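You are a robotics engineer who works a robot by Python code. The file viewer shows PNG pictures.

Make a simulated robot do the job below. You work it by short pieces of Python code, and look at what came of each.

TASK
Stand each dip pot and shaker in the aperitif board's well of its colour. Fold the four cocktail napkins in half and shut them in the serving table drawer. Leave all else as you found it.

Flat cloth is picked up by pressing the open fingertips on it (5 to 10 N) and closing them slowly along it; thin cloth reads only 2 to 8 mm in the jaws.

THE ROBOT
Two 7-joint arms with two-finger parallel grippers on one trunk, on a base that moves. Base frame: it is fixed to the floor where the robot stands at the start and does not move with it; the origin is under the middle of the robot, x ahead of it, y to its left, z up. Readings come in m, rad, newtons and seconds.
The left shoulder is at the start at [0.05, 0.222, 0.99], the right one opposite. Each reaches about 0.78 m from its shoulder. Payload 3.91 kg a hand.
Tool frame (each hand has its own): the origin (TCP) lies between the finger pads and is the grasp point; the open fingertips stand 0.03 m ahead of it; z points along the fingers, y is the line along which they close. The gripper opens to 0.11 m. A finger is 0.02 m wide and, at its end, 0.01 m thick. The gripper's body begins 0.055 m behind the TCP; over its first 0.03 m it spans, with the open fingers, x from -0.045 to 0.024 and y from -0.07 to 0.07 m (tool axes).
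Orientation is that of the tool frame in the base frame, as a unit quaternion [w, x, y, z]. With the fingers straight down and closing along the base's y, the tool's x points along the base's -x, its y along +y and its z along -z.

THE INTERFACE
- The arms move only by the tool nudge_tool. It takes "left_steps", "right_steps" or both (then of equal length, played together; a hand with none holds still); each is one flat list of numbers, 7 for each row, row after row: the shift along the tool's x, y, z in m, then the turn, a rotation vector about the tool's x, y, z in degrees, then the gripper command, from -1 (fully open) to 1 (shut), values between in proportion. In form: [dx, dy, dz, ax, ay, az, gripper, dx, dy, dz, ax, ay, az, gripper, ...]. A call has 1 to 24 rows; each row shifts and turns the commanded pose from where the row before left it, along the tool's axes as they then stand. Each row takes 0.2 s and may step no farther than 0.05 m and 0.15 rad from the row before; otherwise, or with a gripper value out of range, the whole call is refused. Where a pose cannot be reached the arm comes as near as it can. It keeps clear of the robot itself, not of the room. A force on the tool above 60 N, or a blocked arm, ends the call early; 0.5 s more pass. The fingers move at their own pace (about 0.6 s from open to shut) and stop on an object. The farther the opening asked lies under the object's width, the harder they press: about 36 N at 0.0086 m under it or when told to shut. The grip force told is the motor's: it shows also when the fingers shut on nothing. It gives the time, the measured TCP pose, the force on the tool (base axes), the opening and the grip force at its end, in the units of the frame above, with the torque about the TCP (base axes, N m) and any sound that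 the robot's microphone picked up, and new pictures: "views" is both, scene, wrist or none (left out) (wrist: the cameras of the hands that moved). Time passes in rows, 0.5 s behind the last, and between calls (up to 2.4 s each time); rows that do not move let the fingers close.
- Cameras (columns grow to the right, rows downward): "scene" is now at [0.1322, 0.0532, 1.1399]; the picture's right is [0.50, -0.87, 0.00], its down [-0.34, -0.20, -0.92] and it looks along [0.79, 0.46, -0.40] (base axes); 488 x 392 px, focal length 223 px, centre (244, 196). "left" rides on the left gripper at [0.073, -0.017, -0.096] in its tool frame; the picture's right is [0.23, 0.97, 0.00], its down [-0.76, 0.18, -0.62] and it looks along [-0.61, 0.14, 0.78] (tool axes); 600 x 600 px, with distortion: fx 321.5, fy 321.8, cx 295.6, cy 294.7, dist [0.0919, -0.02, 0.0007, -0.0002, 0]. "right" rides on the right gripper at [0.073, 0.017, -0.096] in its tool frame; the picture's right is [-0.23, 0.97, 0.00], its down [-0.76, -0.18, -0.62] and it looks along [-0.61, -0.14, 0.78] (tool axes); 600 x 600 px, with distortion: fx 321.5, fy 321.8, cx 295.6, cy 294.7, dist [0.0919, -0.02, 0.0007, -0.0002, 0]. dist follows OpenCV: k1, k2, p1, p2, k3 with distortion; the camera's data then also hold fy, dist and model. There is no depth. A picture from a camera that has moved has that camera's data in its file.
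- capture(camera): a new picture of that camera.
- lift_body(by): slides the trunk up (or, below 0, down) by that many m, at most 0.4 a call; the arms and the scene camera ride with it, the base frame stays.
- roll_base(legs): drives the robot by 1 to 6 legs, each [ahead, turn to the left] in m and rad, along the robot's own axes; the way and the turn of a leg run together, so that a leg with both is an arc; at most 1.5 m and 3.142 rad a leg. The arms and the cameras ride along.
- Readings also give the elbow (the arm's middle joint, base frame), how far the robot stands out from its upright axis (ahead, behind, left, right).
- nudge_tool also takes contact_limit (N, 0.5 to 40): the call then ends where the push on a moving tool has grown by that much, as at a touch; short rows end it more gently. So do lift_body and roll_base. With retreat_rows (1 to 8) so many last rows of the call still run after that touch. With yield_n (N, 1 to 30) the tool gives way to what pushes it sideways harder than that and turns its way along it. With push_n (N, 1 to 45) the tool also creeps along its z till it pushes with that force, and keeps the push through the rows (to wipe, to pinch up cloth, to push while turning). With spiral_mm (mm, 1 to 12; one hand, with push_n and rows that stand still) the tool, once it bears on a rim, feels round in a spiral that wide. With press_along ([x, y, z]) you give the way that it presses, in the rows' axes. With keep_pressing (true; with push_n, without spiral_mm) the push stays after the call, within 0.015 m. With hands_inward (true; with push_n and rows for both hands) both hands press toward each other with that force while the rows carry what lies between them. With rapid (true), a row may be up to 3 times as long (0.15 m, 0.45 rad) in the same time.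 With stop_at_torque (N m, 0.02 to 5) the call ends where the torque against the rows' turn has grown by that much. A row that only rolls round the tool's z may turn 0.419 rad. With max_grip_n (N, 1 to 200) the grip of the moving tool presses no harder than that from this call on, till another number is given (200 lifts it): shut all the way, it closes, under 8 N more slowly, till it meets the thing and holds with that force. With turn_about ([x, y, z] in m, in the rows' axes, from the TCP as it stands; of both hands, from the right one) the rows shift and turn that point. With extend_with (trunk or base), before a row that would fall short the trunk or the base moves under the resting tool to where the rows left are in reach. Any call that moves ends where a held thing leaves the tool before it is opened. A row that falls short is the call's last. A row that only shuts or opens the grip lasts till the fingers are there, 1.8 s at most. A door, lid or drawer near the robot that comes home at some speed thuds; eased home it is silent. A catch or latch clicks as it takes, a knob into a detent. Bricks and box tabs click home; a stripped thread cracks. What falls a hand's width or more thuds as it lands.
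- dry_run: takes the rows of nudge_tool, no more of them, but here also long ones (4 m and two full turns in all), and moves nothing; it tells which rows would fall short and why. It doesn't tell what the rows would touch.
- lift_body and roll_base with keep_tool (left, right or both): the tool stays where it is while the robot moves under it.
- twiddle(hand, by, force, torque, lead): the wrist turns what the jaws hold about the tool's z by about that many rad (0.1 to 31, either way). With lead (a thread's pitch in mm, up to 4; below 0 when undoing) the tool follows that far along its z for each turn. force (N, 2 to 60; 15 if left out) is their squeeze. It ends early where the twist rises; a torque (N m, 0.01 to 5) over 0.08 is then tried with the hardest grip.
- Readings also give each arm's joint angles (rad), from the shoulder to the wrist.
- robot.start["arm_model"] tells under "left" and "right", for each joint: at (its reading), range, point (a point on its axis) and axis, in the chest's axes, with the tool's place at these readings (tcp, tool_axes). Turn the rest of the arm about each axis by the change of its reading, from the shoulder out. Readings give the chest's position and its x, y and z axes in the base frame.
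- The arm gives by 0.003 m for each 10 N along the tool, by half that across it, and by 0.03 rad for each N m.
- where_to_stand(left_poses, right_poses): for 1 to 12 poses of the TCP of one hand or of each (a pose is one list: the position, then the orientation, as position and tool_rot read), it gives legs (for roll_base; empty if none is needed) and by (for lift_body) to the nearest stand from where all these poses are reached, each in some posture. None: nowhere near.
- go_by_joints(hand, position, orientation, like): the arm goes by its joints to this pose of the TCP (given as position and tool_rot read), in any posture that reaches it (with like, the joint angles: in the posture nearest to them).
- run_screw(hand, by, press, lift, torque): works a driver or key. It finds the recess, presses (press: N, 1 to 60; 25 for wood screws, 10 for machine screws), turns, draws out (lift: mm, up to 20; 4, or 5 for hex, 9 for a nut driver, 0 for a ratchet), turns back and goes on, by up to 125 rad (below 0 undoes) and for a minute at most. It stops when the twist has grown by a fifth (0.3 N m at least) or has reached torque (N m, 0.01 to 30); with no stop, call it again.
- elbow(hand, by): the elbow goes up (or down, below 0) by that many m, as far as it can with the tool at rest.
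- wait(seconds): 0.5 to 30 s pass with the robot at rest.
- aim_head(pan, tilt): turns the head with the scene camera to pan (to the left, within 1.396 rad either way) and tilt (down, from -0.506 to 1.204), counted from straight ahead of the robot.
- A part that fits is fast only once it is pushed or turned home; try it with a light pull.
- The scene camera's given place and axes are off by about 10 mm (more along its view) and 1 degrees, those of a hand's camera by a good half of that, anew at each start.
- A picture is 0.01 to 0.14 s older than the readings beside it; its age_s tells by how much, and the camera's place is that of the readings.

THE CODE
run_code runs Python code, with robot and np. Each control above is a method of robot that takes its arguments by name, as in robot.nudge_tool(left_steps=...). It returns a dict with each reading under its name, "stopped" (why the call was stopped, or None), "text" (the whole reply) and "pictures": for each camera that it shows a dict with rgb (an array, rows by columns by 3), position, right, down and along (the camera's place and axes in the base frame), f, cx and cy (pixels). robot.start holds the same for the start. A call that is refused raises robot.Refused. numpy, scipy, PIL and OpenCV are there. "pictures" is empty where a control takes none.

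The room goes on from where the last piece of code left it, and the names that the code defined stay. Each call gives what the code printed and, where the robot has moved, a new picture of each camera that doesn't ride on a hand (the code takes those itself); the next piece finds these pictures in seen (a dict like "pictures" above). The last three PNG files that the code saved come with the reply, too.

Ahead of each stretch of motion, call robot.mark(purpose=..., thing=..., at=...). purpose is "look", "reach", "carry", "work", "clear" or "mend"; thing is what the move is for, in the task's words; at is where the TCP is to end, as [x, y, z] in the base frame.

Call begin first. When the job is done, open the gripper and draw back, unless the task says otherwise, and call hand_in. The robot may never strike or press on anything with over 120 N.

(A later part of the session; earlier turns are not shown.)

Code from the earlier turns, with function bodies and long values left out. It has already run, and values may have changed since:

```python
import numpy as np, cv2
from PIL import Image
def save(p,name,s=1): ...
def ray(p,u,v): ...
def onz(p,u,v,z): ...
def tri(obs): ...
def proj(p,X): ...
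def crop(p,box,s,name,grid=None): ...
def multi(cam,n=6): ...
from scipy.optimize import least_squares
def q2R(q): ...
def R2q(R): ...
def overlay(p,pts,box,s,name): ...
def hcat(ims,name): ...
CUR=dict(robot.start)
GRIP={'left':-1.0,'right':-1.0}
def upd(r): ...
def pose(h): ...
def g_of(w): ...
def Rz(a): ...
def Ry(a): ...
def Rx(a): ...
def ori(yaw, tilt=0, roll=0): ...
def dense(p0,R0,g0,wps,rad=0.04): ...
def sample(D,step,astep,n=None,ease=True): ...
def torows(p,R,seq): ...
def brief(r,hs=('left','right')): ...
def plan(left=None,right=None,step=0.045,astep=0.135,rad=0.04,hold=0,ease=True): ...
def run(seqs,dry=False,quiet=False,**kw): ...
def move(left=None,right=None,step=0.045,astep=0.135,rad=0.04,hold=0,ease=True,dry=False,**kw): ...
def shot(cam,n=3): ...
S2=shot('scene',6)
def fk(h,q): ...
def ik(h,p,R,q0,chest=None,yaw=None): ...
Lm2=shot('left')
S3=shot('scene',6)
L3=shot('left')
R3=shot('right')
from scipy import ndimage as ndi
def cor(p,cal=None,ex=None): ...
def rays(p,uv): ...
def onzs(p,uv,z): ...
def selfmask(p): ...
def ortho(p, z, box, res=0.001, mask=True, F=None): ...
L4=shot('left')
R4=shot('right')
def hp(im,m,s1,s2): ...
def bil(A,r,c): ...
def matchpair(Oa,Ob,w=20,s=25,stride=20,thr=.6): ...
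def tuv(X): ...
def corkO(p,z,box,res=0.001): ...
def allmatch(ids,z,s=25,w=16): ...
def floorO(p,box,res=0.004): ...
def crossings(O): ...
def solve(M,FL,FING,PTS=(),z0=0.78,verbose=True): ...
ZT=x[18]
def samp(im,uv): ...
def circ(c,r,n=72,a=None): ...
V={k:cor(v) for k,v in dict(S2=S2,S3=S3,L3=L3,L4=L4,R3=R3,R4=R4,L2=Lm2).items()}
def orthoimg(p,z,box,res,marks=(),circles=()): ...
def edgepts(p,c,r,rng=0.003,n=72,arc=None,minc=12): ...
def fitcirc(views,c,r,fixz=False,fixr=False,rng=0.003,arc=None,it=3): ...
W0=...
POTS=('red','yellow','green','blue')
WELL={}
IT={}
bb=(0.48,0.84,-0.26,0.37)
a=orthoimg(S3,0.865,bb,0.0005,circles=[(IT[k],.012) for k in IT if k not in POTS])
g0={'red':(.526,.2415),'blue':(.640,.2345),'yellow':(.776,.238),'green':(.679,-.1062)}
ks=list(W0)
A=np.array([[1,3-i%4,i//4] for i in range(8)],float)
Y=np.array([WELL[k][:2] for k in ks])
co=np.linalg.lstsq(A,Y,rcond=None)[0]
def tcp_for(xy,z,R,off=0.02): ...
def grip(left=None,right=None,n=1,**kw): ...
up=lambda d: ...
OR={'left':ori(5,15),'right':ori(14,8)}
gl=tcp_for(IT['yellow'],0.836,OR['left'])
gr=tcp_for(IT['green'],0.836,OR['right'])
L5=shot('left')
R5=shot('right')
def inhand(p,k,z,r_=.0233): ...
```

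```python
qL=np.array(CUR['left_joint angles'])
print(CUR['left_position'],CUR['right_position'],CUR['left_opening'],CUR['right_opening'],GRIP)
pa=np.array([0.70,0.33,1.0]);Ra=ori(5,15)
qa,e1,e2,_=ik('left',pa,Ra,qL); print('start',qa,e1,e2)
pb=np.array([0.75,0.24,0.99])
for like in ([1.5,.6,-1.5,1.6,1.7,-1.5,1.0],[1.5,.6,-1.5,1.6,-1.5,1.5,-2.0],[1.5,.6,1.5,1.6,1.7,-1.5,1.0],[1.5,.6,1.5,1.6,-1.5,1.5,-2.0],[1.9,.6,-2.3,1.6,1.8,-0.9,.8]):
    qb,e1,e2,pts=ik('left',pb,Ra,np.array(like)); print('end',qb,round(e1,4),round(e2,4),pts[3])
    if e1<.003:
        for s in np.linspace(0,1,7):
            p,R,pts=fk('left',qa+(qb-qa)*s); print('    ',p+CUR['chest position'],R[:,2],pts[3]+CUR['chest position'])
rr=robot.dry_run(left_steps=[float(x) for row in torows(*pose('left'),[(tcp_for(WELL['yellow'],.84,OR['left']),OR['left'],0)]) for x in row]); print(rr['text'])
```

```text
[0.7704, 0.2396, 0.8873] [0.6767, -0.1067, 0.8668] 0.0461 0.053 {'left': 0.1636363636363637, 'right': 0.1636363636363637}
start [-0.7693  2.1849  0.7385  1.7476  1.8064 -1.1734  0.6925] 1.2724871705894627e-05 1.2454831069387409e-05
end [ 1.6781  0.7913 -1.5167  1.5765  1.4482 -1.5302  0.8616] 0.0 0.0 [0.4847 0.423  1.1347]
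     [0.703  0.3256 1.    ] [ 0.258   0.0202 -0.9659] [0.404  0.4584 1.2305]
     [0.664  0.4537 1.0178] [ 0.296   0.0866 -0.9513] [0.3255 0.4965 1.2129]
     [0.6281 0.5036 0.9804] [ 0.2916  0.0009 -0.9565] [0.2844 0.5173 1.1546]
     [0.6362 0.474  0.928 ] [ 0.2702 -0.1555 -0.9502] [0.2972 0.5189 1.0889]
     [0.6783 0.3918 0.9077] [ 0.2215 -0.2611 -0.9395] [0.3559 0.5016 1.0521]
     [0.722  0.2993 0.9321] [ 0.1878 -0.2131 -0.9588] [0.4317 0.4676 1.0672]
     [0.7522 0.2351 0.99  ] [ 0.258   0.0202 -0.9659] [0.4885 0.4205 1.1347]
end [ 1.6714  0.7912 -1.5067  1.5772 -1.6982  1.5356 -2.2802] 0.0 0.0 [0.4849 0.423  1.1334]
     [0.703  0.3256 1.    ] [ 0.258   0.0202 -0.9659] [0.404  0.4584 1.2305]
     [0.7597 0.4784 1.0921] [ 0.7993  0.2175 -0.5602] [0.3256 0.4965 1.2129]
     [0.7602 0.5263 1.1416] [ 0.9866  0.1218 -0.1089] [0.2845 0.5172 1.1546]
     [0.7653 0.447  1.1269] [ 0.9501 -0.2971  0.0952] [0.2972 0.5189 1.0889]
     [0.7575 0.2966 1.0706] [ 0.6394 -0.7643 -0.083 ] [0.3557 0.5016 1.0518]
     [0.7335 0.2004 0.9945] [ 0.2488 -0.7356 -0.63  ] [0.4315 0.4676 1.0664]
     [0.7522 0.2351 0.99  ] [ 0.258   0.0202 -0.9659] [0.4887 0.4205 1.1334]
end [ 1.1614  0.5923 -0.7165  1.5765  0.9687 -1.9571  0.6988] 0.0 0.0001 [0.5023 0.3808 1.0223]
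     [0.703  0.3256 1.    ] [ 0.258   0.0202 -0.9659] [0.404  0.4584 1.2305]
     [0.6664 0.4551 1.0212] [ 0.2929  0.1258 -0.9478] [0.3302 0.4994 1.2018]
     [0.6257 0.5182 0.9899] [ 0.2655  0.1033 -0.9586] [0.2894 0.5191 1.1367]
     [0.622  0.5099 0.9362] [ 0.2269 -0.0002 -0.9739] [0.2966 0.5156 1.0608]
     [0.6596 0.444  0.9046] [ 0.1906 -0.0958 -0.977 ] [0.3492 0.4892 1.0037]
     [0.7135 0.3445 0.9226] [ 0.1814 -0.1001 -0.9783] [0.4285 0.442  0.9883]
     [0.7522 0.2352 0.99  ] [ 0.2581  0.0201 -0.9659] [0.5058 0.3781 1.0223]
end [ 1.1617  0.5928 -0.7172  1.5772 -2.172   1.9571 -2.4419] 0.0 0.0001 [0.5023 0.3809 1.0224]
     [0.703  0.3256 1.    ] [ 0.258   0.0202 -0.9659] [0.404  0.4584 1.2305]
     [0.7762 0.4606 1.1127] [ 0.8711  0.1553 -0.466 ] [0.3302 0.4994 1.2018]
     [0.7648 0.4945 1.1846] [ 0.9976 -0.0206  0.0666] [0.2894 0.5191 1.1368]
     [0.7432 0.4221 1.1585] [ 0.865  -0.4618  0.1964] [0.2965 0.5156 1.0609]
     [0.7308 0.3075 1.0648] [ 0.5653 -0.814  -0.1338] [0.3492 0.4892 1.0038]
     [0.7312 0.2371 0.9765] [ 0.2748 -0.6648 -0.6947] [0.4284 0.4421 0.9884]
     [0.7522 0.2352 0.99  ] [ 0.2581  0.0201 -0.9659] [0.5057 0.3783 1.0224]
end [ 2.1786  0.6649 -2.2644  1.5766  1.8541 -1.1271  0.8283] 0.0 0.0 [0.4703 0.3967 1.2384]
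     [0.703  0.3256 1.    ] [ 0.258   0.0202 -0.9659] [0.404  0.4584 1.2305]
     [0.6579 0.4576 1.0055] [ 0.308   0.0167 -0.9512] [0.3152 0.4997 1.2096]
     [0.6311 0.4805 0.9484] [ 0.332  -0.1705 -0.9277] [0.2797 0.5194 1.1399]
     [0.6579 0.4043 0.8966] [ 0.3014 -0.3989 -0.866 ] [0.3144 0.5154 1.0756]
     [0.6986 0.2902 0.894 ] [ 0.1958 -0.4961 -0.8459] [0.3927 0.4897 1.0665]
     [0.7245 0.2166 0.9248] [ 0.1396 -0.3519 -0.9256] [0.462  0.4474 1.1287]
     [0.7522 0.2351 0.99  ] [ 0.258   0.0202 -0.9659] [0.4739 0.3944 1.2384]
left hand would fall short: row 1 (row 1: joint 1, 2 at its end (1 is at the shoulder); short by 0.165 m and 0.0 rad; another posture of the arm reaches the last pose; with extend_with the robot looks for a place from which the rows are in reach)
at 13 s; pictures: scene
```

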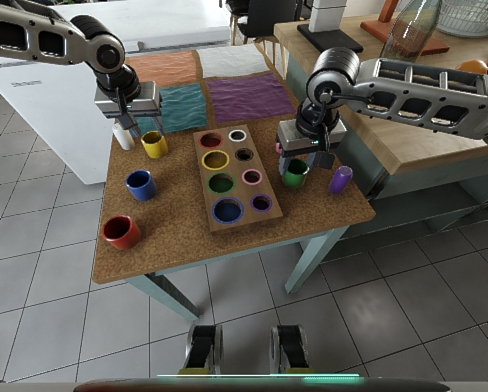

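```python
HELD={}
def sethold(h,xy):
    p,R=pose(h); HELD[h]=R.T@(np.r_[xy[:2],ZT]-p)
def place_pose(h,xy,zb,R): return np.r_[xy[:2],zb]-R@HELD[h]
sethold('right',[0.6798,-0.1062])
Rr=OR['right']; p0=pose('right')[0]; t1=place_pose('right',WELL['green'],0.830,Rr)
robot.mark(purpose='carry',thing='green dip pot',at=place_pose('right',WELL['green'],0.804,Rr).tolist())
wl_=[([0.765,0.245,0.94],OR['left'],g_of(.07)),(pa,Ra,g_of(.08))]
wr_=[(p0+up(.055),Rr),(t1+up(.024),Rr),(t1,Rr)]
d=move(left=wl_,right=wr_,step=.035,rad=.025,dry=True)
if 'every row is in reach' in d['text']:
    r=move(left=wl_,right=wr_,step=.035,rad=.025)
    R6=shot('right'); S5=shot('scene')
    p,R=pose('right'); b=p+R@HELD['right']; print('pot base',b,'well',WELL['green'])
    print(inhand(R6,b,b[2]+.0468))
    for k in('yellow','pink','black','red','green'):
        try: print(k,fitcirc([R6],WELL[k],.0335 if k in POTS else .0235,rng=.0016,fixz=True,fixr=True),WELL[k])
        except Exception as e: print(k,e)
    save(R6,'a.png',1.5)
```

```text
8 rows every row is in reach
t 14.8 stopped: None
  left [0.6999, 0.3293, 0.9999] F [1.9, -0.2, -0.6] open 0.079 gf 0.1 elbow [0.4, 0.458, 1.233] q [-0.757, 2.194, 0.719, 1.749, 1.815, -1.162, 0.695]
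  right [0.6499, 0.0623, 0.8973] F [0.9, -0.7, -0.5] open 0.053 gf 28.7 elbow [0.565, -0.226, 1.074] q [1.445, 0.091, -1.503, 1.52, -1.827, 1.571, -1.96]
  > left joints allow a turn about the tool's z of: [3.665, -2.443]
  > right joints allow a turn about the tool's z of: [5.236, -1.047]
   left 8 rows; err mm [-0.1 -0.7 -0.1] deg 0.1
   right 8 rows; err mm [ 0.9  0.5 -0.7] deg 0.18
pot base [0.6531 0.0623 0.8293] well [0.6522 0.062  0.8228]
(array([0.6534, 0.0627, 0.8761]), np.float64(0.02357507857722194), [48], 0.26)
yellow (array([0.7247, 0.0805, 0.8228]), np.float64(0.0335007033724889), [36], 0.3) [0.7239 0.0803 0.8228]
pink (array([ 0.6706, -0.0079,  0.8228]), np.float64(0.02351732077129325), [65], 0.37) [ 0.67   -0.0078  0.8228]
black (array([0.7417, 0.0106, 0.8228]), np.float64(0.0235), [], 0.0) [0.7417 0.0106 0.8228]
red (array([0.7963, 0.0991, 0.8228]), np.float64(0.03349968105752807), [22], 0.54) [0.7956 0.0987 0.8228]
green (array([0.6528, 0.062 , 0.8228]), np.float64(0.03349561132320843), [46], 0.3) [0.6522 0.062  0.8228]
at 15 s; pictures: scene, a.png
```

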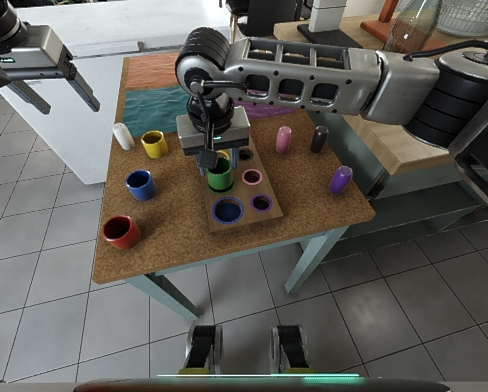

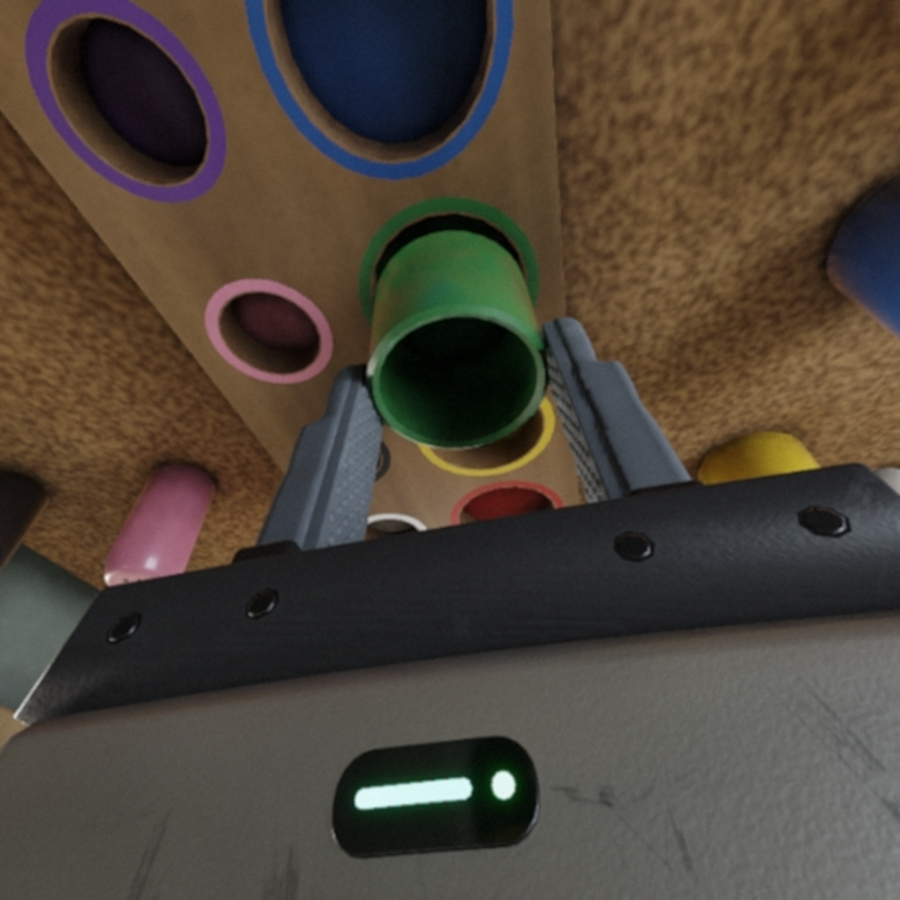

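```python
def insert(h,dxy=(0,0),zb=0.800,lim=6):
    p,R=pose(h); b=p+R@HELD[h]; t=p+np.r_[dxy,zb-b[2]]
    r=move(**{h:[(p+np.r_[dxy,-0.004],R),(t,R)]},step=0.005,rad=0,ease=False,contact_limit=lim)
    p,R=pose(h); b=p+R@HELD[h]; print('base now',b); return b
b=insert('right',(-0.0005,-0.0006))
R7=shot('right');save(R7,'a.png',1.5)
```

```text
t 16.6 stopped: stopped in row 6 (right hand): the force on the tool changed by as much as was asked; the commanded pose now lies on the row's line, as far along as the tool got
  right [0.6494, 0.0611, 0.8749] F [0.9, 0.1, 0.6] open 0.053 gf 28.3 elbow [0.563, -0.227, 1.063] q [1.41, 0.096, -1.536, 1.518, -1.861, 1.532, -1.958]
  > right joints allow a turn about the tool's z of: [5.236, -1.047]
  > stopped in row 6 (right hand): the force on the tool changed by as much as was asked; the commanded pose now lies on the row's line, as far along as the tool got
   right 6 rows; err mm [-0.  -0.6  6.9] deg 0.11
base now [0.6527 0.0611 0.8069]
at 17 s; pictures: scene, a.png
```

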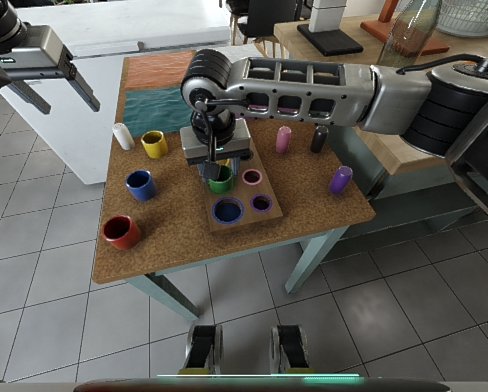

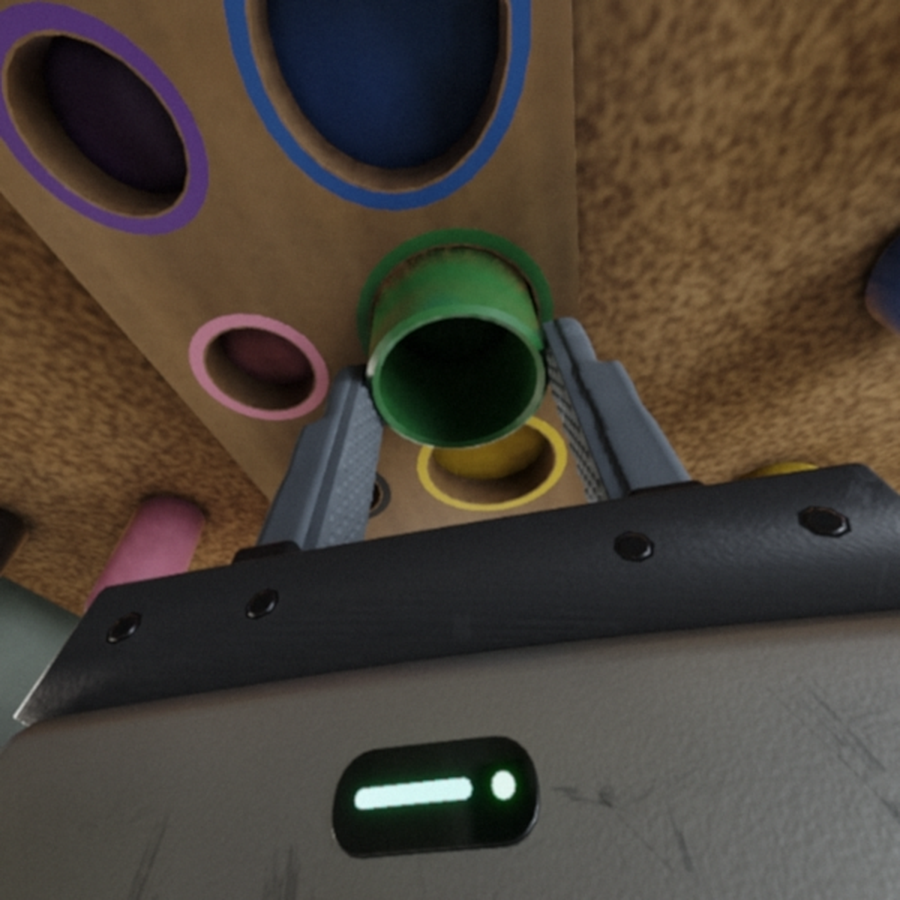

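```python
robot.mark(purpose='clear',thing='green dip pot',at=(pose('right')[0]+up(.05)).tolist())
r=grip(right=0.064)
OR['right']=ori(14.4,3); Rr=OR['right']; gr=tcp_for(IT['black'],0.853,Rr); p0,R0_=pose('right')
robot.mark(purpose='reach',thing='black shaker',at=gr.tolist())
wr_=[(p0+up(.06),R0_,g_of(.064)),(gr+np.array([-.01,.005,.055]),Rr,g_of(.052))]
d=move(right=wr_,rad=.03,dry=True)
assert 'every row is in reach' in d['text']
r=move(right=wr_,rad=.03)
R8=shot('right');save(R8,'a.png',1.5)
robot.mark(purpose='mend',thing='yellow dip pot',at=[0.765,0.238,0.975])
r=upd(robot.go_by_joints(hand='left',position=[0.755,0.238,0.975],orientation=R2q(ori(8,10)),like=[1.65,0.75,-1.55,1.55,1.5,-1.55,0.85])); brief(r,['left'])
L6=shot('left');save(L6,'b.png',1.5)
```

```text
t 17.2 stopped: None
  right [0.6482, 0.0612, 0.8748] F [1.2, -0.1, -0.7] open 0.0641 gf 0.0 elbow [0.563, -0.227, 1.063] q [1.41, 0.096, -1.536, 1.522, -1.861, 1.532, -1.953]
  > right joints allow a turn about the tool's z of: [5.236, -1.047]
9 rows every row is in reach
t 19.6 stopped: None
  right [0.7737, -0.1755, 0.9279] F [0.8, 0.6, -0.6] open 0.0509 gf 0.0 elbow [0.535, -0.354, 1.095] q [1.506, 0.536, -1.431, 1.258, -1.681, 1.604, -2.667]
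  > right joints allow a turn about the tool's z of: [5.76, -0.349]
   right 9 rows; err mm [-1.  -0.9 -0.1] deg 0.29
t 24.6 stopped: None
  left [0.7547, 0.2383, 0.9755] F [0.6, -2.6, 0.7] open 0.079 gf 0.1 elbow [0.496, 0.41, 1.124] q [1.625, 0.735, -1.478, 1.473, 1.466, -1.588, 0.86]
at 25 s; pictures: scene, a.png, b.png
```

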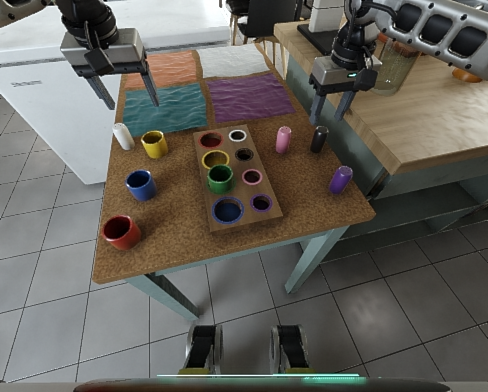

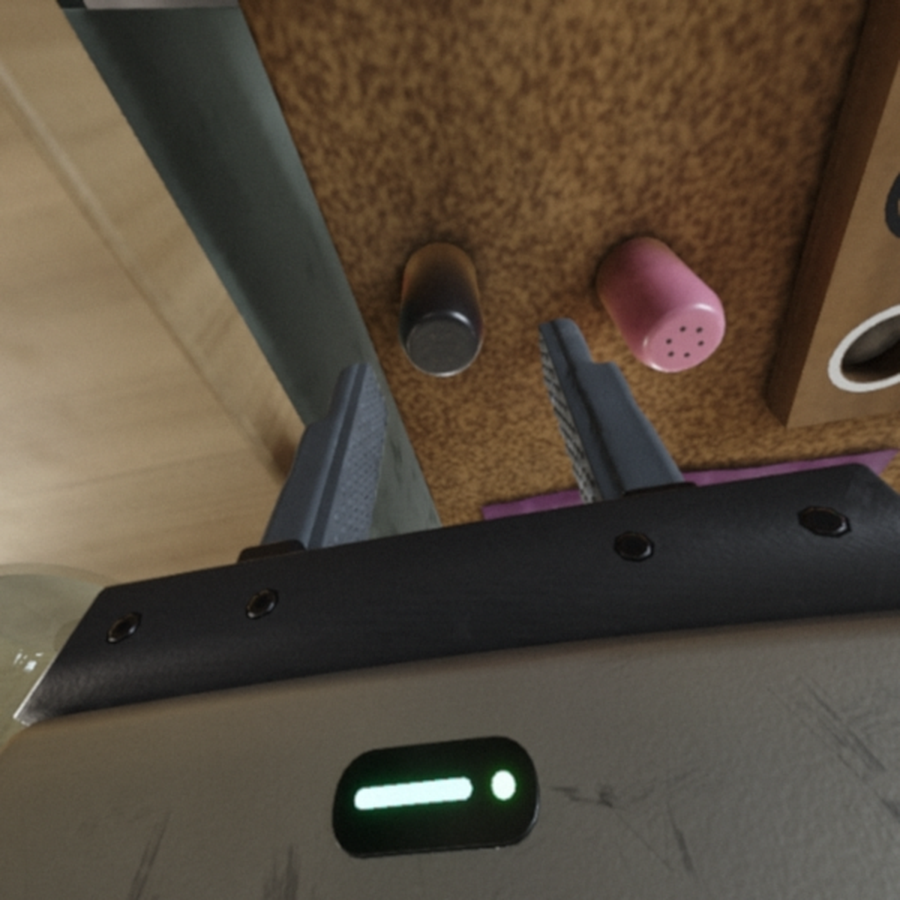

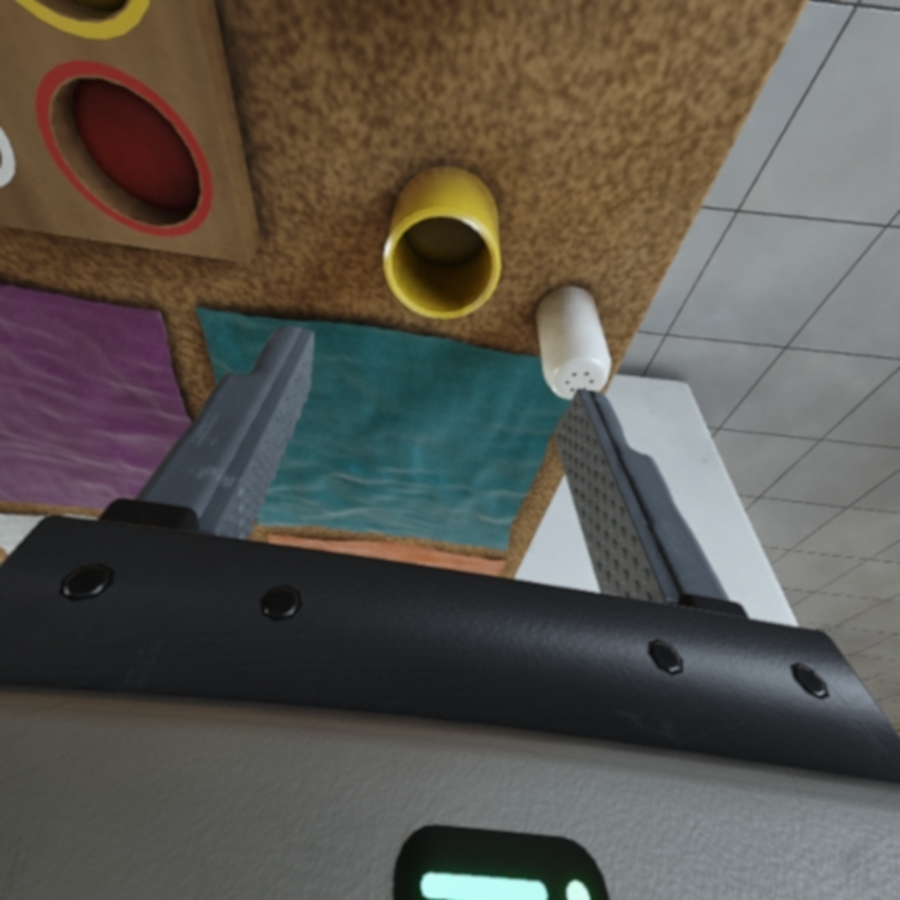

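```python
def holes(p,c,z=.865,show=None):
    res=.0002; bb=(c[0]-.02,c[0]+.02,c[1]-.02,c[1]+.02); im,m,_=ortho(p,z,bb,res,mask=False)
    g=im.astype(np.float32).mean(2); d=cv2.GaussianBlur(g,(0,0),3)-cv2.GaussianBlur(g,(0,0),8); best=None
    for rad in(.0058,.0062,.0066,.007):
        for ph in range(0,60,5):
            S=np.stack([ndi.shift(d,[-rad/res*np.cos(np.radians(ph+60*k)),-rad/res*np.sin(np.radians(ph+60*k))],order=1) for k in range(6)])
            s=np.sort(S,0)[2:].sum(0)[65:135,65:135]; i,j=np.unravel_index(s.argmin(),s.shape)
            if best is None or s[i,j]<best[0]: best=(s[i,j],bb[1]-(i+65)*res,bb[3]-(j+65)*res,rad)
    return np.array([best[1],best[2],z]),best[0],best[3]
ims=[]
for p,k in((R8,'black'),(R8,'pink'),(R4,'pink'),(R4,'purple'),(R3,'purple'),(L3,'white'),(L6,'white')):
    o=holes(p,IT[k]); print(k,o); c=o[0]
    q=dict(p); q['rgb']=np.clip(p['rgb']*(2.5 if k=='black' else 1.),0,255).astype(np.uint8)
    ims.append(orthoimg(q,.865,(c[0]-.02,c[0]+.02,c[1]-.02,c[1]+.02),.0002,marks=[c],circles=[(c,.013)]))
hcat(ims,'a.png')
print(inhand(L6,IT['yellow'],.8458)); print(fitcirc([L6],WELL['red'],.0335,rng=.0016,fixz=True,fixr=True),WELL['red'])
```

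```text
black (array([ 0.7901, -0.1723,  0.865 ]), np.float32(-16.258606), 0.007)
pink (array([ 0.7841, -0.0889,  0.865 ]), np.float32(-136.94841), 0.0062)
pink (array([ 0.7849, -0.0887,  0.865 ]), np.float32(-69.591156), 0.0062)
purple (array([ 0.6528, -0.2022,  0.865 ]), np.float32(-45.64492), 0.0058)
purple (array([ 0.6524, -0.2024,  0.865 ]), np.float32(-44.407406), 0.0058)
white (array([0.7976, 0.3241, 0.865 ]), np.float32(-78.985306), 0.0058)
white (array([0.7976, 0.3247, 0.865 ]), np.float32(-87.079056), 0.0062)
(array([0.7763, 0.2396, 0.8458]), np.float64(0.023237299152479775), [72], 0.22)
(array([0.7961, 0.0991, 0.8228]), np.float64(0.03329398697682375), [72], 0.2) [0.7956 0.0987 0.8228]
at 25 s; pictures: a.png
```

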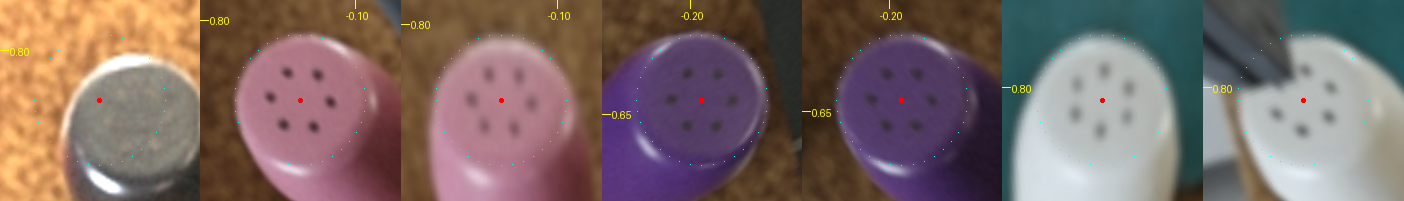

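```python
IT['black']=np.array([.786,-.1792,.865]);IT['pink']=np.array([.7843,-.0888,.865]);IT['purple']=np.array([.6526,-.2023,.865]);IT['white']=np.array([.7976,.3243,.865])
def go(left=None,right=None,tol=0.004,**kw):
    k2={k:kw[k] for k in('step','astep','rad') if k in kw}
    d=move(left=left,right=right,dry=True,**k2)
    assert 'every row is in reach' in d['text']
    r=move(left=left,right=right,**kw)
    assert not r['stopped'],r['stopped']
    for h,w in(('left',left),('right',right)):
        if w: assert np.linalg.norm(pose(h)[0]-w[-1][0])<tol,h+' short'
    return r
OR['left']=ori(10,10)
gl=tcp_for(IT['yellow'],0.8375,OR['left']);gr=tcp_for(IT['black'],0.855,OR['right'])
robot.mark(purpose='reach',thing='yellow dip pot (left hand) and black shaker (right hand)',at=gl.tolist())
r=go(left=[(gl+up(.045),OR['left'],g_of(.074)),(gl,OR['left'])],right=[(gr+up(.03),OR['right']),(gr,OR['right'])],step=0.03,rad=0.02)
r=grip(left=0.046,right=0.026)
L7=shot('left');R9=shot('right')
print(inhand(L7,IT['yellow'],.8458),IT['yellow'])
c=IT['black'];q=dict(R9); q['rgb']=np.clip(R9['rgb']*2.,0,255).astype(np.uint8)
hcat([Image.fromarray(L7['rgb']),Image.fromarray(R9['rgb']),orthoimg(q,.865,(c[0]-.025,c[0]+.025,c[1]-.025,c[1]+.025),.00015,marks=[c],circles=[(c,.013)])],'a.png')
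```

```text
6 rows every row is in reach
t 26.3 stopped: None
  left [0.7731, 0.2385, 0.8567] F [1.0, 0.0, 2.1] open 0.073 gf 0.1 elbow [0.505, 0.396, 1.074] q [1.433, 0.677, -1.562, 1.356, 1.349, -1.36, 0.873]
  right [0.7856, -0.1792, 0.8742] F [1.5, 0.1, 0.4] open 0.0509 gf 0.0 elbow [0.538, -0.344, 1.071] q [1.426, 0.499, -1.461, 1.159, -1.719, 1.513, -2.726]
  > left joints allow a turn about the tool's z of: [3.84, -2.094]
  > right joints allow a turn about the tool's z of: [5.76, -0.175]
   left 6 rows; err mm [-0.2  0.  -0.5] deg 0.17
   right 6 rows; err mm [ 0.6  0.3 -0.8] deg 0.42
t 27.3 stopped: None
  left [0.7732, 0.2387, 0.8564] F [0.9, 0.2, 1.9] open 0.0521 gf 21.6 elbow [0.505, 0.396, 1.074] q [1.433, 0.677, -1.562, 1.356, 1.349, -1.36, 0.873]
  right [0.7856, -0.1792, 0.8748] F [1.8, 0.3, -0.1] open 0.0326 gf 28.6 elbow [0.538, -0.344, 1.071] q [1.426, 0.499, -1.459, 1.159, -1.719, 1.513, -2.726]
  > left joints allow a turn about the tool's z of: [3.84, -2.094]
  > right joints allow a turn about the tool's z of: [5.76, -0.175]
(array([0.7767, 0.2397, 0.8458]), np.float64(0.023616055488884916), [46], 0.27) [0.7767 0.2391 0.8455]
at 27 s; pictures: scene, a.png
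```

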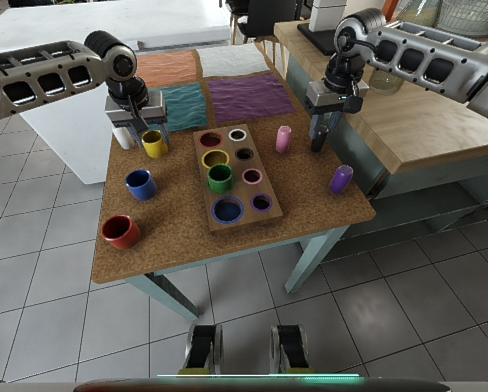

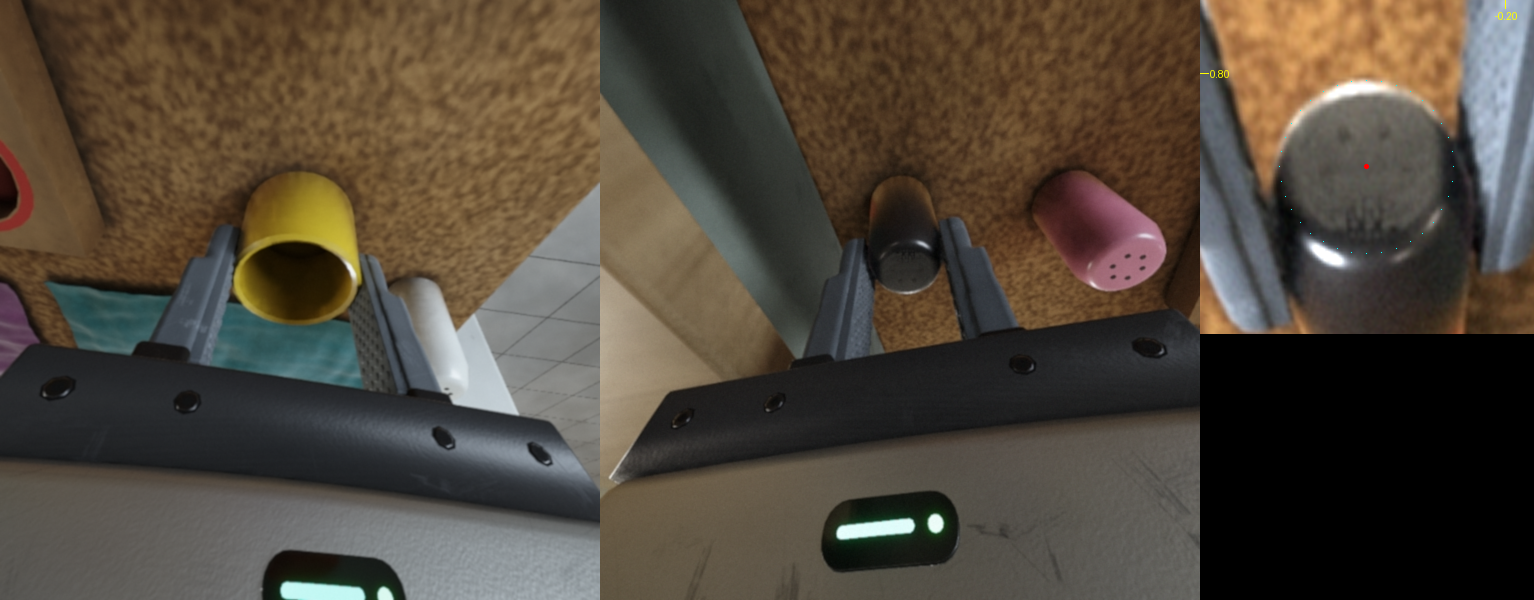

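```python
sethold('left',[0.7767,0.2397]); sethold('right',[0.786,-0.1792])
def carry_wps(h,k,R,zc,zb=0.830):
    p0,R0_=pose(h); b0=p0+R0_@HELD[h]; t1=place_pose(h,WELL[k],zb,R)
    return [(p0+up(zc-b0[2]),R0_),(t1+up(zc-zb),R),(t1,R)]
def align(h,k):
    s=shot(h); p,R=pose(h); b=p+R@HELD[h]
    w=fitcirc([s],WELL[k],.0335 if k in POTS else .0235,rng=.0018,fixz=True,fixr=True)
    if k in POTS: c=inhand(s,b,b[2]+.0468)[0]
    elif k!='black': c=holes(s,b,z=b[2]+.066)[0]
    else: c=b
    print(k,'base',b,'seen',c,'well',w,WELL[k]); d=(w[0]-c)[:2]; print('shift mm',d*1000); return s,d
Rl=ori(14.4,10)
robot.mark(purpose='carry',thing='yellow dip pot',at=place_pose('left',WELL['yellow'],0.807,Rl).tolist())
r=go(left=carry_wps('left','yellow',Rl,0.848),step=.035,rad=.022)
s,d=align('left','yellow')
if np.linalg.norm(d)<0.002:
    b=insert('left',d,zb=0.803)
save(shot('left'),'a.png',1.5)
```

```text
8 rows every row is in reach
t 29.4 stopped: None
  left [0.7207, 0.0792, 0.8875] F [3.0, 1.1, 2.8] open 0.0521 gf 22.1 elbow [0.545, 0.321, 1.086] q [1.478, 0.391, -1.564, 1.518, 1.314, -1.504, 1.377]
  > left joints allow a turn about the tool's z of: [4.363, -1.92]
   left 8 rows; err mm [ 0.3  0.1 -0.1] deg 0.16
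yellow base [0.7241 0.0806 0.8299] seen [0.7243 0.0805 0.8767] well (array([0.7242, 0.0807, 0.8228]), np.float64(0.03350407695872967), [47], 0.21) [0.7239 0.0803 0.8228]
shift mm [-0.1787  0.2235]
t 31.4 stopped: stopped in row 6 (left hand): the force on the tool changed by as much as was asked; the commanded pose now lies on the row's line, as far along as the tool got
  left [0.7197, 0.0794, 0.8644] F [1.4, 0.1, 3.1] open 0.0521 gf 21.5 elbow [0.544, 0.32, 1.073] q [1.435, 0.389, -1.58, 1.51, 1.278, -1.47, 1.381]
  > left joints allow a turn about the tool's z of: [4.363, -2.094]
  > stopped in row 6 (left hand): the force on the tool changed by as much as was asked; the commanded pose now lies on the row's line, as far along as the tool got
   left 6 rows; err mm [-0.8 -0.   3.8] deg 0.11
base now [0.7232 0.0806 0.8068]
at 31 s; pictures: scene, a.png
```

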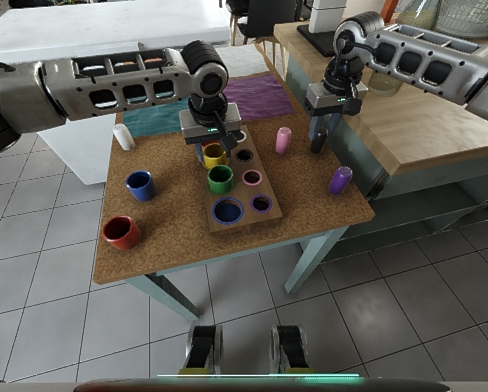

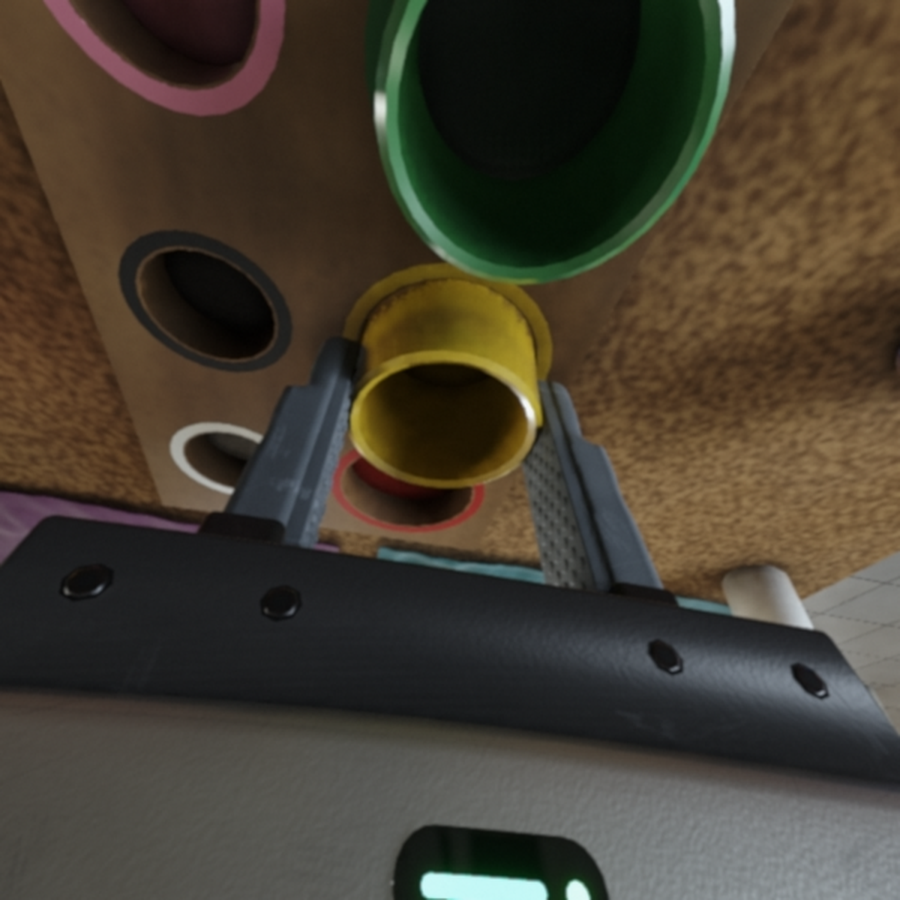

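```python
def pick_wps(h,k,R,zc,w0):
    p0,R0_=pose(h); pot=k in POTS; g=tcp_for(IT[k],0.8375 if pot else 0.855,R)
    return [(np.r_[p0[:2],zc],R0_,GRIP[h]),(np.r_[g[:2],zc],R,g_of(w0)),(g,R)]
def close_on(h,k):
    r=grip(**{h:0.046 if k in POTS else 0.026}); s=shot(h)
    w=r[h+'_opening']; assert abs(w-(0.0525 if k in POTS else 0.0325))<0.002,w
    c=inhand(s,IT[k],.8458)[0] if k in POTS else holes(s,IT[k])[0]
    print(k,'held at',c,'vs',IT[k]); assert np.linalg.norm((c-IT[k])[:2])<.003; sethold(h,c)
def place(h,k):
    s,d=align(h,k); assert np.linalg.norm(d)<0.002
    b=insert(h,d,zb=0.803); assert b[2]<0.8095
    s=shot(h); save(s,k+'.png',1)
    robot.mark(purpose='clear',thing=k+(' dip pot' if k in POTS else ' shaker'),at=(pose(h)[0]+up(.05)).tolist())
    grip(**{h:0.062 if k in POTS else 0.042})
robot.mark(purpose='clear',thing='yellow dip pot',at=(pose('left')[0]+up(.05)).tolist())
r=grip(left=0.062)
Rr=ori(14.4,3)
robot.mark(purpose='carry',thing='black shaker (right hand), while the left hand reaches for the blue dip pot',at=place_pose('right',WELL['black'],0.807,Rr).tolist())
r=go(left=pick_wps('left','blue',ori(10,5),0.92,0.074),right=carry_wps('right','black',Rr,0.888),step=.035,rad=.02)
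s,d=align('right','black'); save(s,'a.png',1.5); save(shot('left'),'b.png',1)
```

```text
t 31.9 stopped: None
  left [0.7197, 0.0793, 0.8643] F [1.4, -0.1, 2.6] open 0.0619 gf 0.0 elbow [0.544, 0.32, 1.073] q [1.435, 0.389, -1.58, 1.511, 1.278, -1.47, 1.381]
  > left joints allow a turn about the tool's z of: [4.363, -2.094]
11 rows every row is in reach
t 34.6 stopped: None
  left [0.6409, 0.2357, 0.8569] F [1.1, 0.1, 2.9] open 0.0739 gf 0.0 elbow [0.446, 0.457, 1.074] q [1.356, 0.958, -1.532, 1.932, 1.321, -1.452, 1.155]
  right [0.7404, 0.0108, 0.9054] F [1.1, -0.2, -0.2] open 0.0326 gf 28.6 elbow [0.566, -0.229, 1.089] q [1.484, 0.101, -1.487, 1.129, -1.721, 1.564, -2.36]
  > left joints allow a turn about the tool's z of: [4.189, -1.92]
  > right joints allow a turn about the tool's z of: [5.411, -0.524]
   left 11 rows; err mm [ 0.5 -0.1 -0.5] deg 0.38
   right 11 rows; err mm [-0.5  0.  -0.6] deg 0.19
black base [0.7414 0.0106 0.8294] seen [0.7414 0.0106 0.8294] well (array([0.742 , 0.0104, 0.8228]), np.float64(0.023495395013630224), [49], 0.22) [0.7417 0.0106 0.8228]
shift mm [ 0.5331 -0.1295]
at 35 s; pictures: scene, a.png, b.png
```

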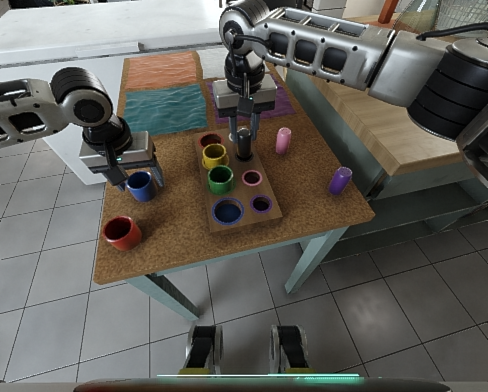

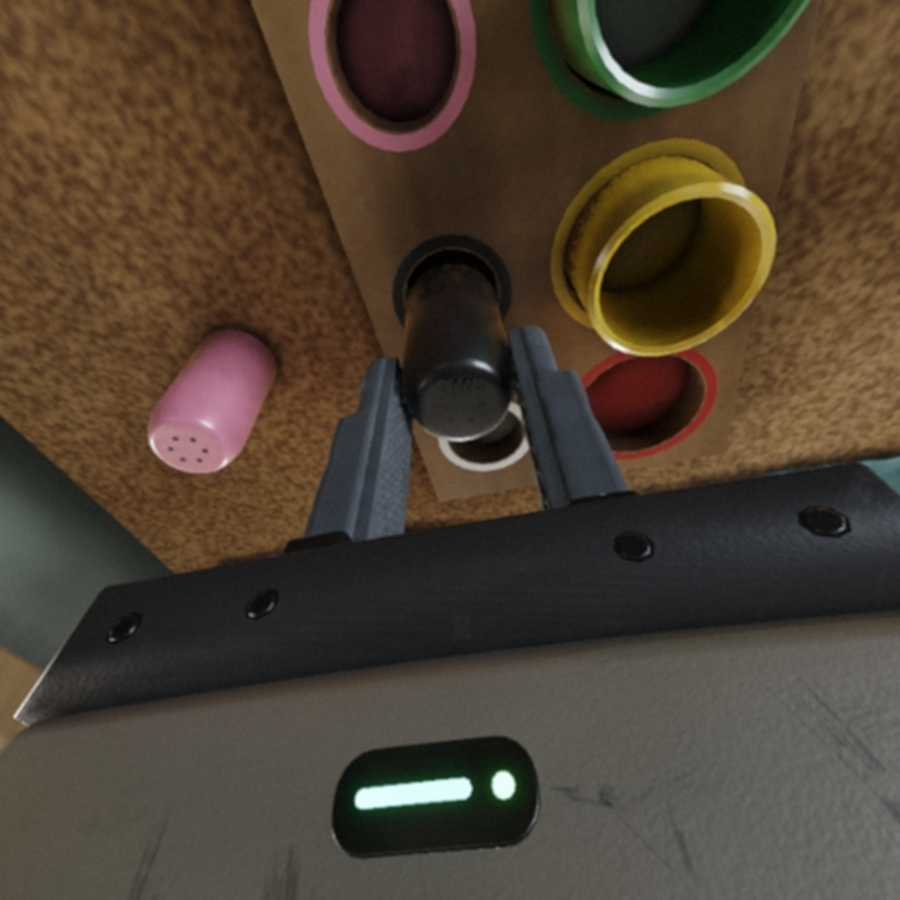

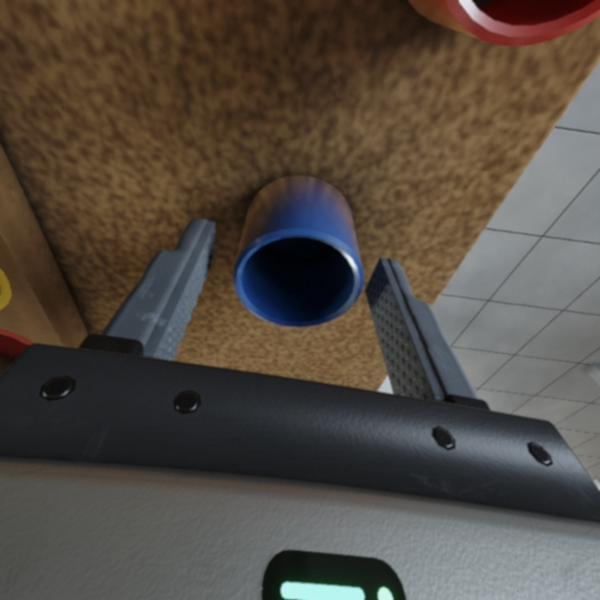

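```python
place('right','black')
robot.mark(purpose='reach',thing='blue dip pot',at=pose('left')[0].tolist())
close_on('left','blue')
Rl=ori(14.4,5)
robot.mark(purpose='carry',thing='blue dip pot (left hand), while the right hand reaches for the pink shaker',at=place_pose('left',WELL['blue'],0.807,Rl).tolist())
r=go(left=carry_wps('left','blue',Rl,0.848),right=pick_wps('right','pink',ori(14.4,3),0.93,0.052),step=.035,rad=.02)
s,d=align('left','blue'); hcat([Image.fromarray(s['rgb']),Image.fromarray(shot('right')['rgb'])],'a.png')
```

```text
black base [0.7414 0.0106 0.8294] seen [0.7414 0.0106 0.8294] well (array([0.742 , 0.0105, 0.8228]), np.float64(0.02349464893869158), [49], 0.23) [0.7417 0.0106 0.8228]
shift mm [ 0.5155 -0.1189]
t 36.6 stopped: stopped in row 6 (right hand): the force on the tool changed by as much as was asked; the commanded pose now lies on the row's line, as far along as the tool got
  right [0.7413, 0.0105, 0.8828] F [1.2, -0.2, 0.4] open 0.0326 gf 28.6 elbow [0.565, -0.227, 1.078] q [1.449, 0.098, -1.508, 1.115, -1.74, 1.524, -2.367]
  > right joints allow a turn about the tool's z of: [5.411, -0.524]
  > stopped in row 6 (right hand): the force on the tool changed by as much as was asked; the commanded pose now lies on the row's line, as far along as the tool got
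   right 6 rows; err mm [ 0.4 -0.2  3.8] deg 0.0
base now [0.7423 0.0103 0.8068]
t 37.2 stopped: None
  right [0.7413, 0.0104, 0.8827] F [1.2, 0.0, 0.1] open 0.0418 gf 0.0 elbow [0.565, -0.228, 1.078] q [1.447, 0.098, -1.508, 1.115, -1.74, 1.524, -2.367]
  > right joints allow a turn about the tool's z of: [5.411, -0.524]
t 38.0 stopped: None
  left [0.6409, 0.2357, 0.8573] F [1.5, 0.5, 1.7] open 0.053 gf 28.9 elbow [0.445, 0.457, 1.074] q [1.356, 0.96, -1.532, 1.934, 1.323, -1.452, 1.157]
  > left joints allow a turn about the tool's z of: [4.189, -1.92]
blue held at [0.6429 0.2363 0.8458] vs [0.6422 0.2361 0.8455]
9 rows every row is in reach
t 40.3 stopped: None
  left [0.5785, 0.0436, 0.8884] F [-0.4, -0.3, 1.5] open 0.053 gf 28.9 elbow [0.54, 0.328, 1.068] q [1.405, 0.417, -1.522, 1.991, 1.344, -1.63, 1.805]
  right [0.7836, -0.0886, 0.8744] F [0.8, -0.2, 0.8] open 0.0516 gf 0.0 elbow [0.558, -0.283, 1.076] q [1.438, 0.284, -1.501, 1.073, -1.728, 1.494, -2.594]
  > left joints allow a turn about the tool's z of: [4.712, -1.222]
  > right joints allow a turn about the tool's z of: [5.934, -0.349]
   left 9 rows; err mm [-0.1  0.5 -0.1] deg 0.41
   right 9 rows; err mm [ 0.3  0.5 -0.6] deg 0.19
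blue base [0.5801 0.0437 0.8299] seen [0.5806 0.0444 0.8767] well (array([0.5807, 0.0441, 0.8228]), np.float64(0.03350050012857823), [44], 0.22) [0.5804 0.0436 0.8228]
shift mm [ 0.151  -0.3621]
at 40 s; pictures: scene, black.png, a.png
```

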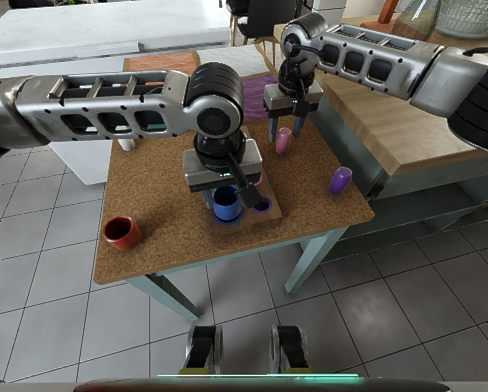

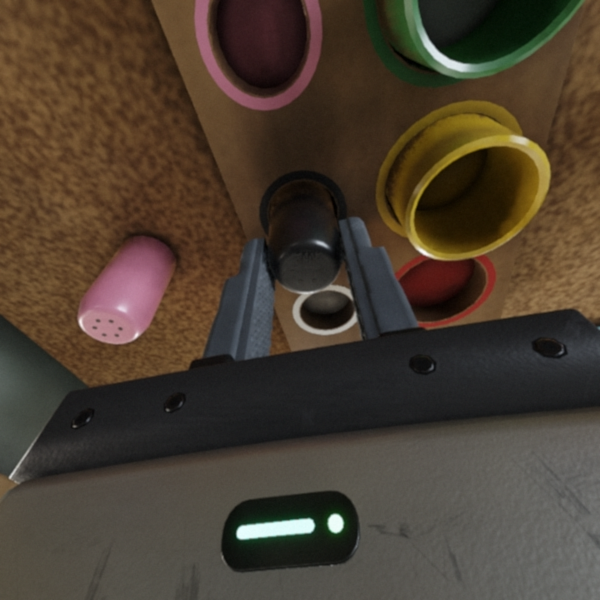

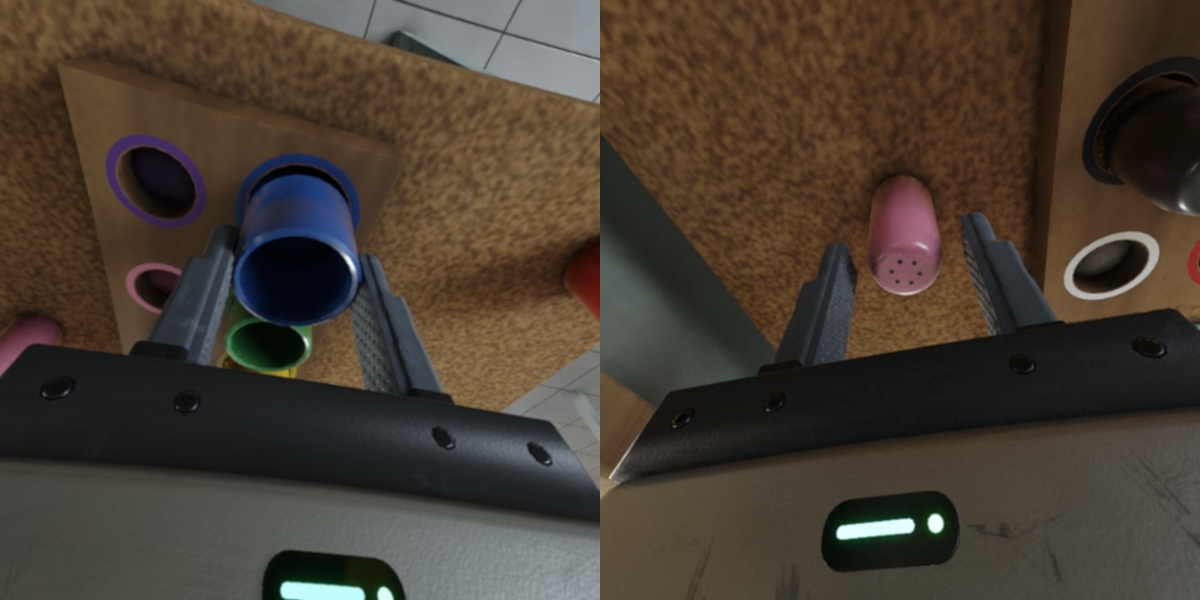

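```python
place('left','blue')
robot.mark(purpose='reach',thing='pink shaker',at=pose('right')[0].tolist())
close_on('right','pink')
Rr=ori(14.4,3)
robot.mark(purpose='carry',thing='pink shaker (right hand), while the left hand reaches for the red dip pot',at=place_pose('right',WELL['pink'],0.807,Rr).tolist())
r=go(left=pick_wps('left','red',ori(14.4,5),0.915,0.074),right=carry_wps('right','pink',Rr,0.85),step=.035,rad=.02)
s,d=align('right','pink'); hcat([Image.fromarray(shot('left')['rgb']),Image.fromarray(s['rgb'])],'a.png')
```

```text
blue base [0.5801 0.0437 0.8299] seen [0.5806 0.0444 0.8767] well (array([0.5807, 0.044 , 0.8228]), np.float64(0.03350014649409124), [44], 0.18) [0.5804 0.0436 0.8228]
shift mm [ 0.1155 -0.4072]
t 42.2 stopped: stopped in row 6 (left hand): the force on the tool changed by as much as was asked; the commanded pose now lies on the row's line, as far along as the tool got
  left [0.5788, 0.0425, 0.8653] F [-0.1, -2.5, 4.6] open 0.053 gf 28.6 elbow [0.538, 0.327, 1.055] q [1.363, 0.412, -1.557, 1.976, 1.285, -1.599, 1.799]
  > left joints allow a turn about the tool's z of: [4.887, -1.396]
  > stopped in row 6 (left hand): the force on the tool changed by as much as was asked; the commanded pose now lies on the row's line, as far along as the tool got
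   left 6 rows; err mm [ 0.2 -0.7  3.8] deg 0.26
base now [0.5806 0.0428 0.8068]
t 42.7 stopped: None
  left [0.5788, 0.0425, 0.8652] F [0.0, -2.3, 4.2] open 0.0622 gf 0.0 elbow [0.538, 0.327, 1.055] q [1.363, 0.412, -1.557, 1.976, 1.285, -1.599, 1.801]
  > left joints allow a turn about the tool's z of: [4.887, -1.396]
t 43.5 stopped: None
  right [0.7836, -0.0886, 0.8749] F [0.8, -0.5, 0.4] open 0.0326 gf 28.4 elbow [0.558, -0.283, 1.076] q [1.44, 0.284, -1.501, 1.073, -1.728, 1.494, -2.594]
  > right joints allow a turn about the tool's z of: [5.934, -0.349]
pink held at [ 0.7845 -0.0884  0.865 ] vs [ 0.7843 -0.0888  0.865 ]
10 rows every row is in reach
t 46.1 stopped: None
  left [0.524, 0.2426, 0.8577] F [0.5, -1.8, 0.4] open 0.0751 gf 0.1 elbow [0.38, 0.496, 1.075] q [1.253, 1.208, -1.513, 2.391, 1.227, -1.48, 1.443]
  right [0.6689, -0.0081, 0.9057] F [0.9, -1.3, 1.9] open 0.0326 gf 28.3 elbow [0.559, -0.281, 1.085] q [1.47, 0.279, -1.499, 1.562, -1.716, 1.587, -2.105]
  > left joints allow a turn about the tool's z of: [4.363, -1.571]
  > right joints allow a turn about the tool's z of: [5.236, -0.873]
   left 10 rows; err mm [-1.2  0.5  0.3] deg 0.33
   right 10 rows; err mm [-0.4  0.1 -0.4] deg 0.24
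pink base [ 0.6698 -0.0079  0.8296] seen [ 0.67   -0.0079  0.8956] well (array([ 0.6701, -0.0078,  0.8228]), np.float64(0.0235011328149482), [50], 0.22) [ 0.67   -0.0078  0.8228]
shift mm [0.0824 0.0951]
at 46 s; pictures: scene, blue.png, a.png
```

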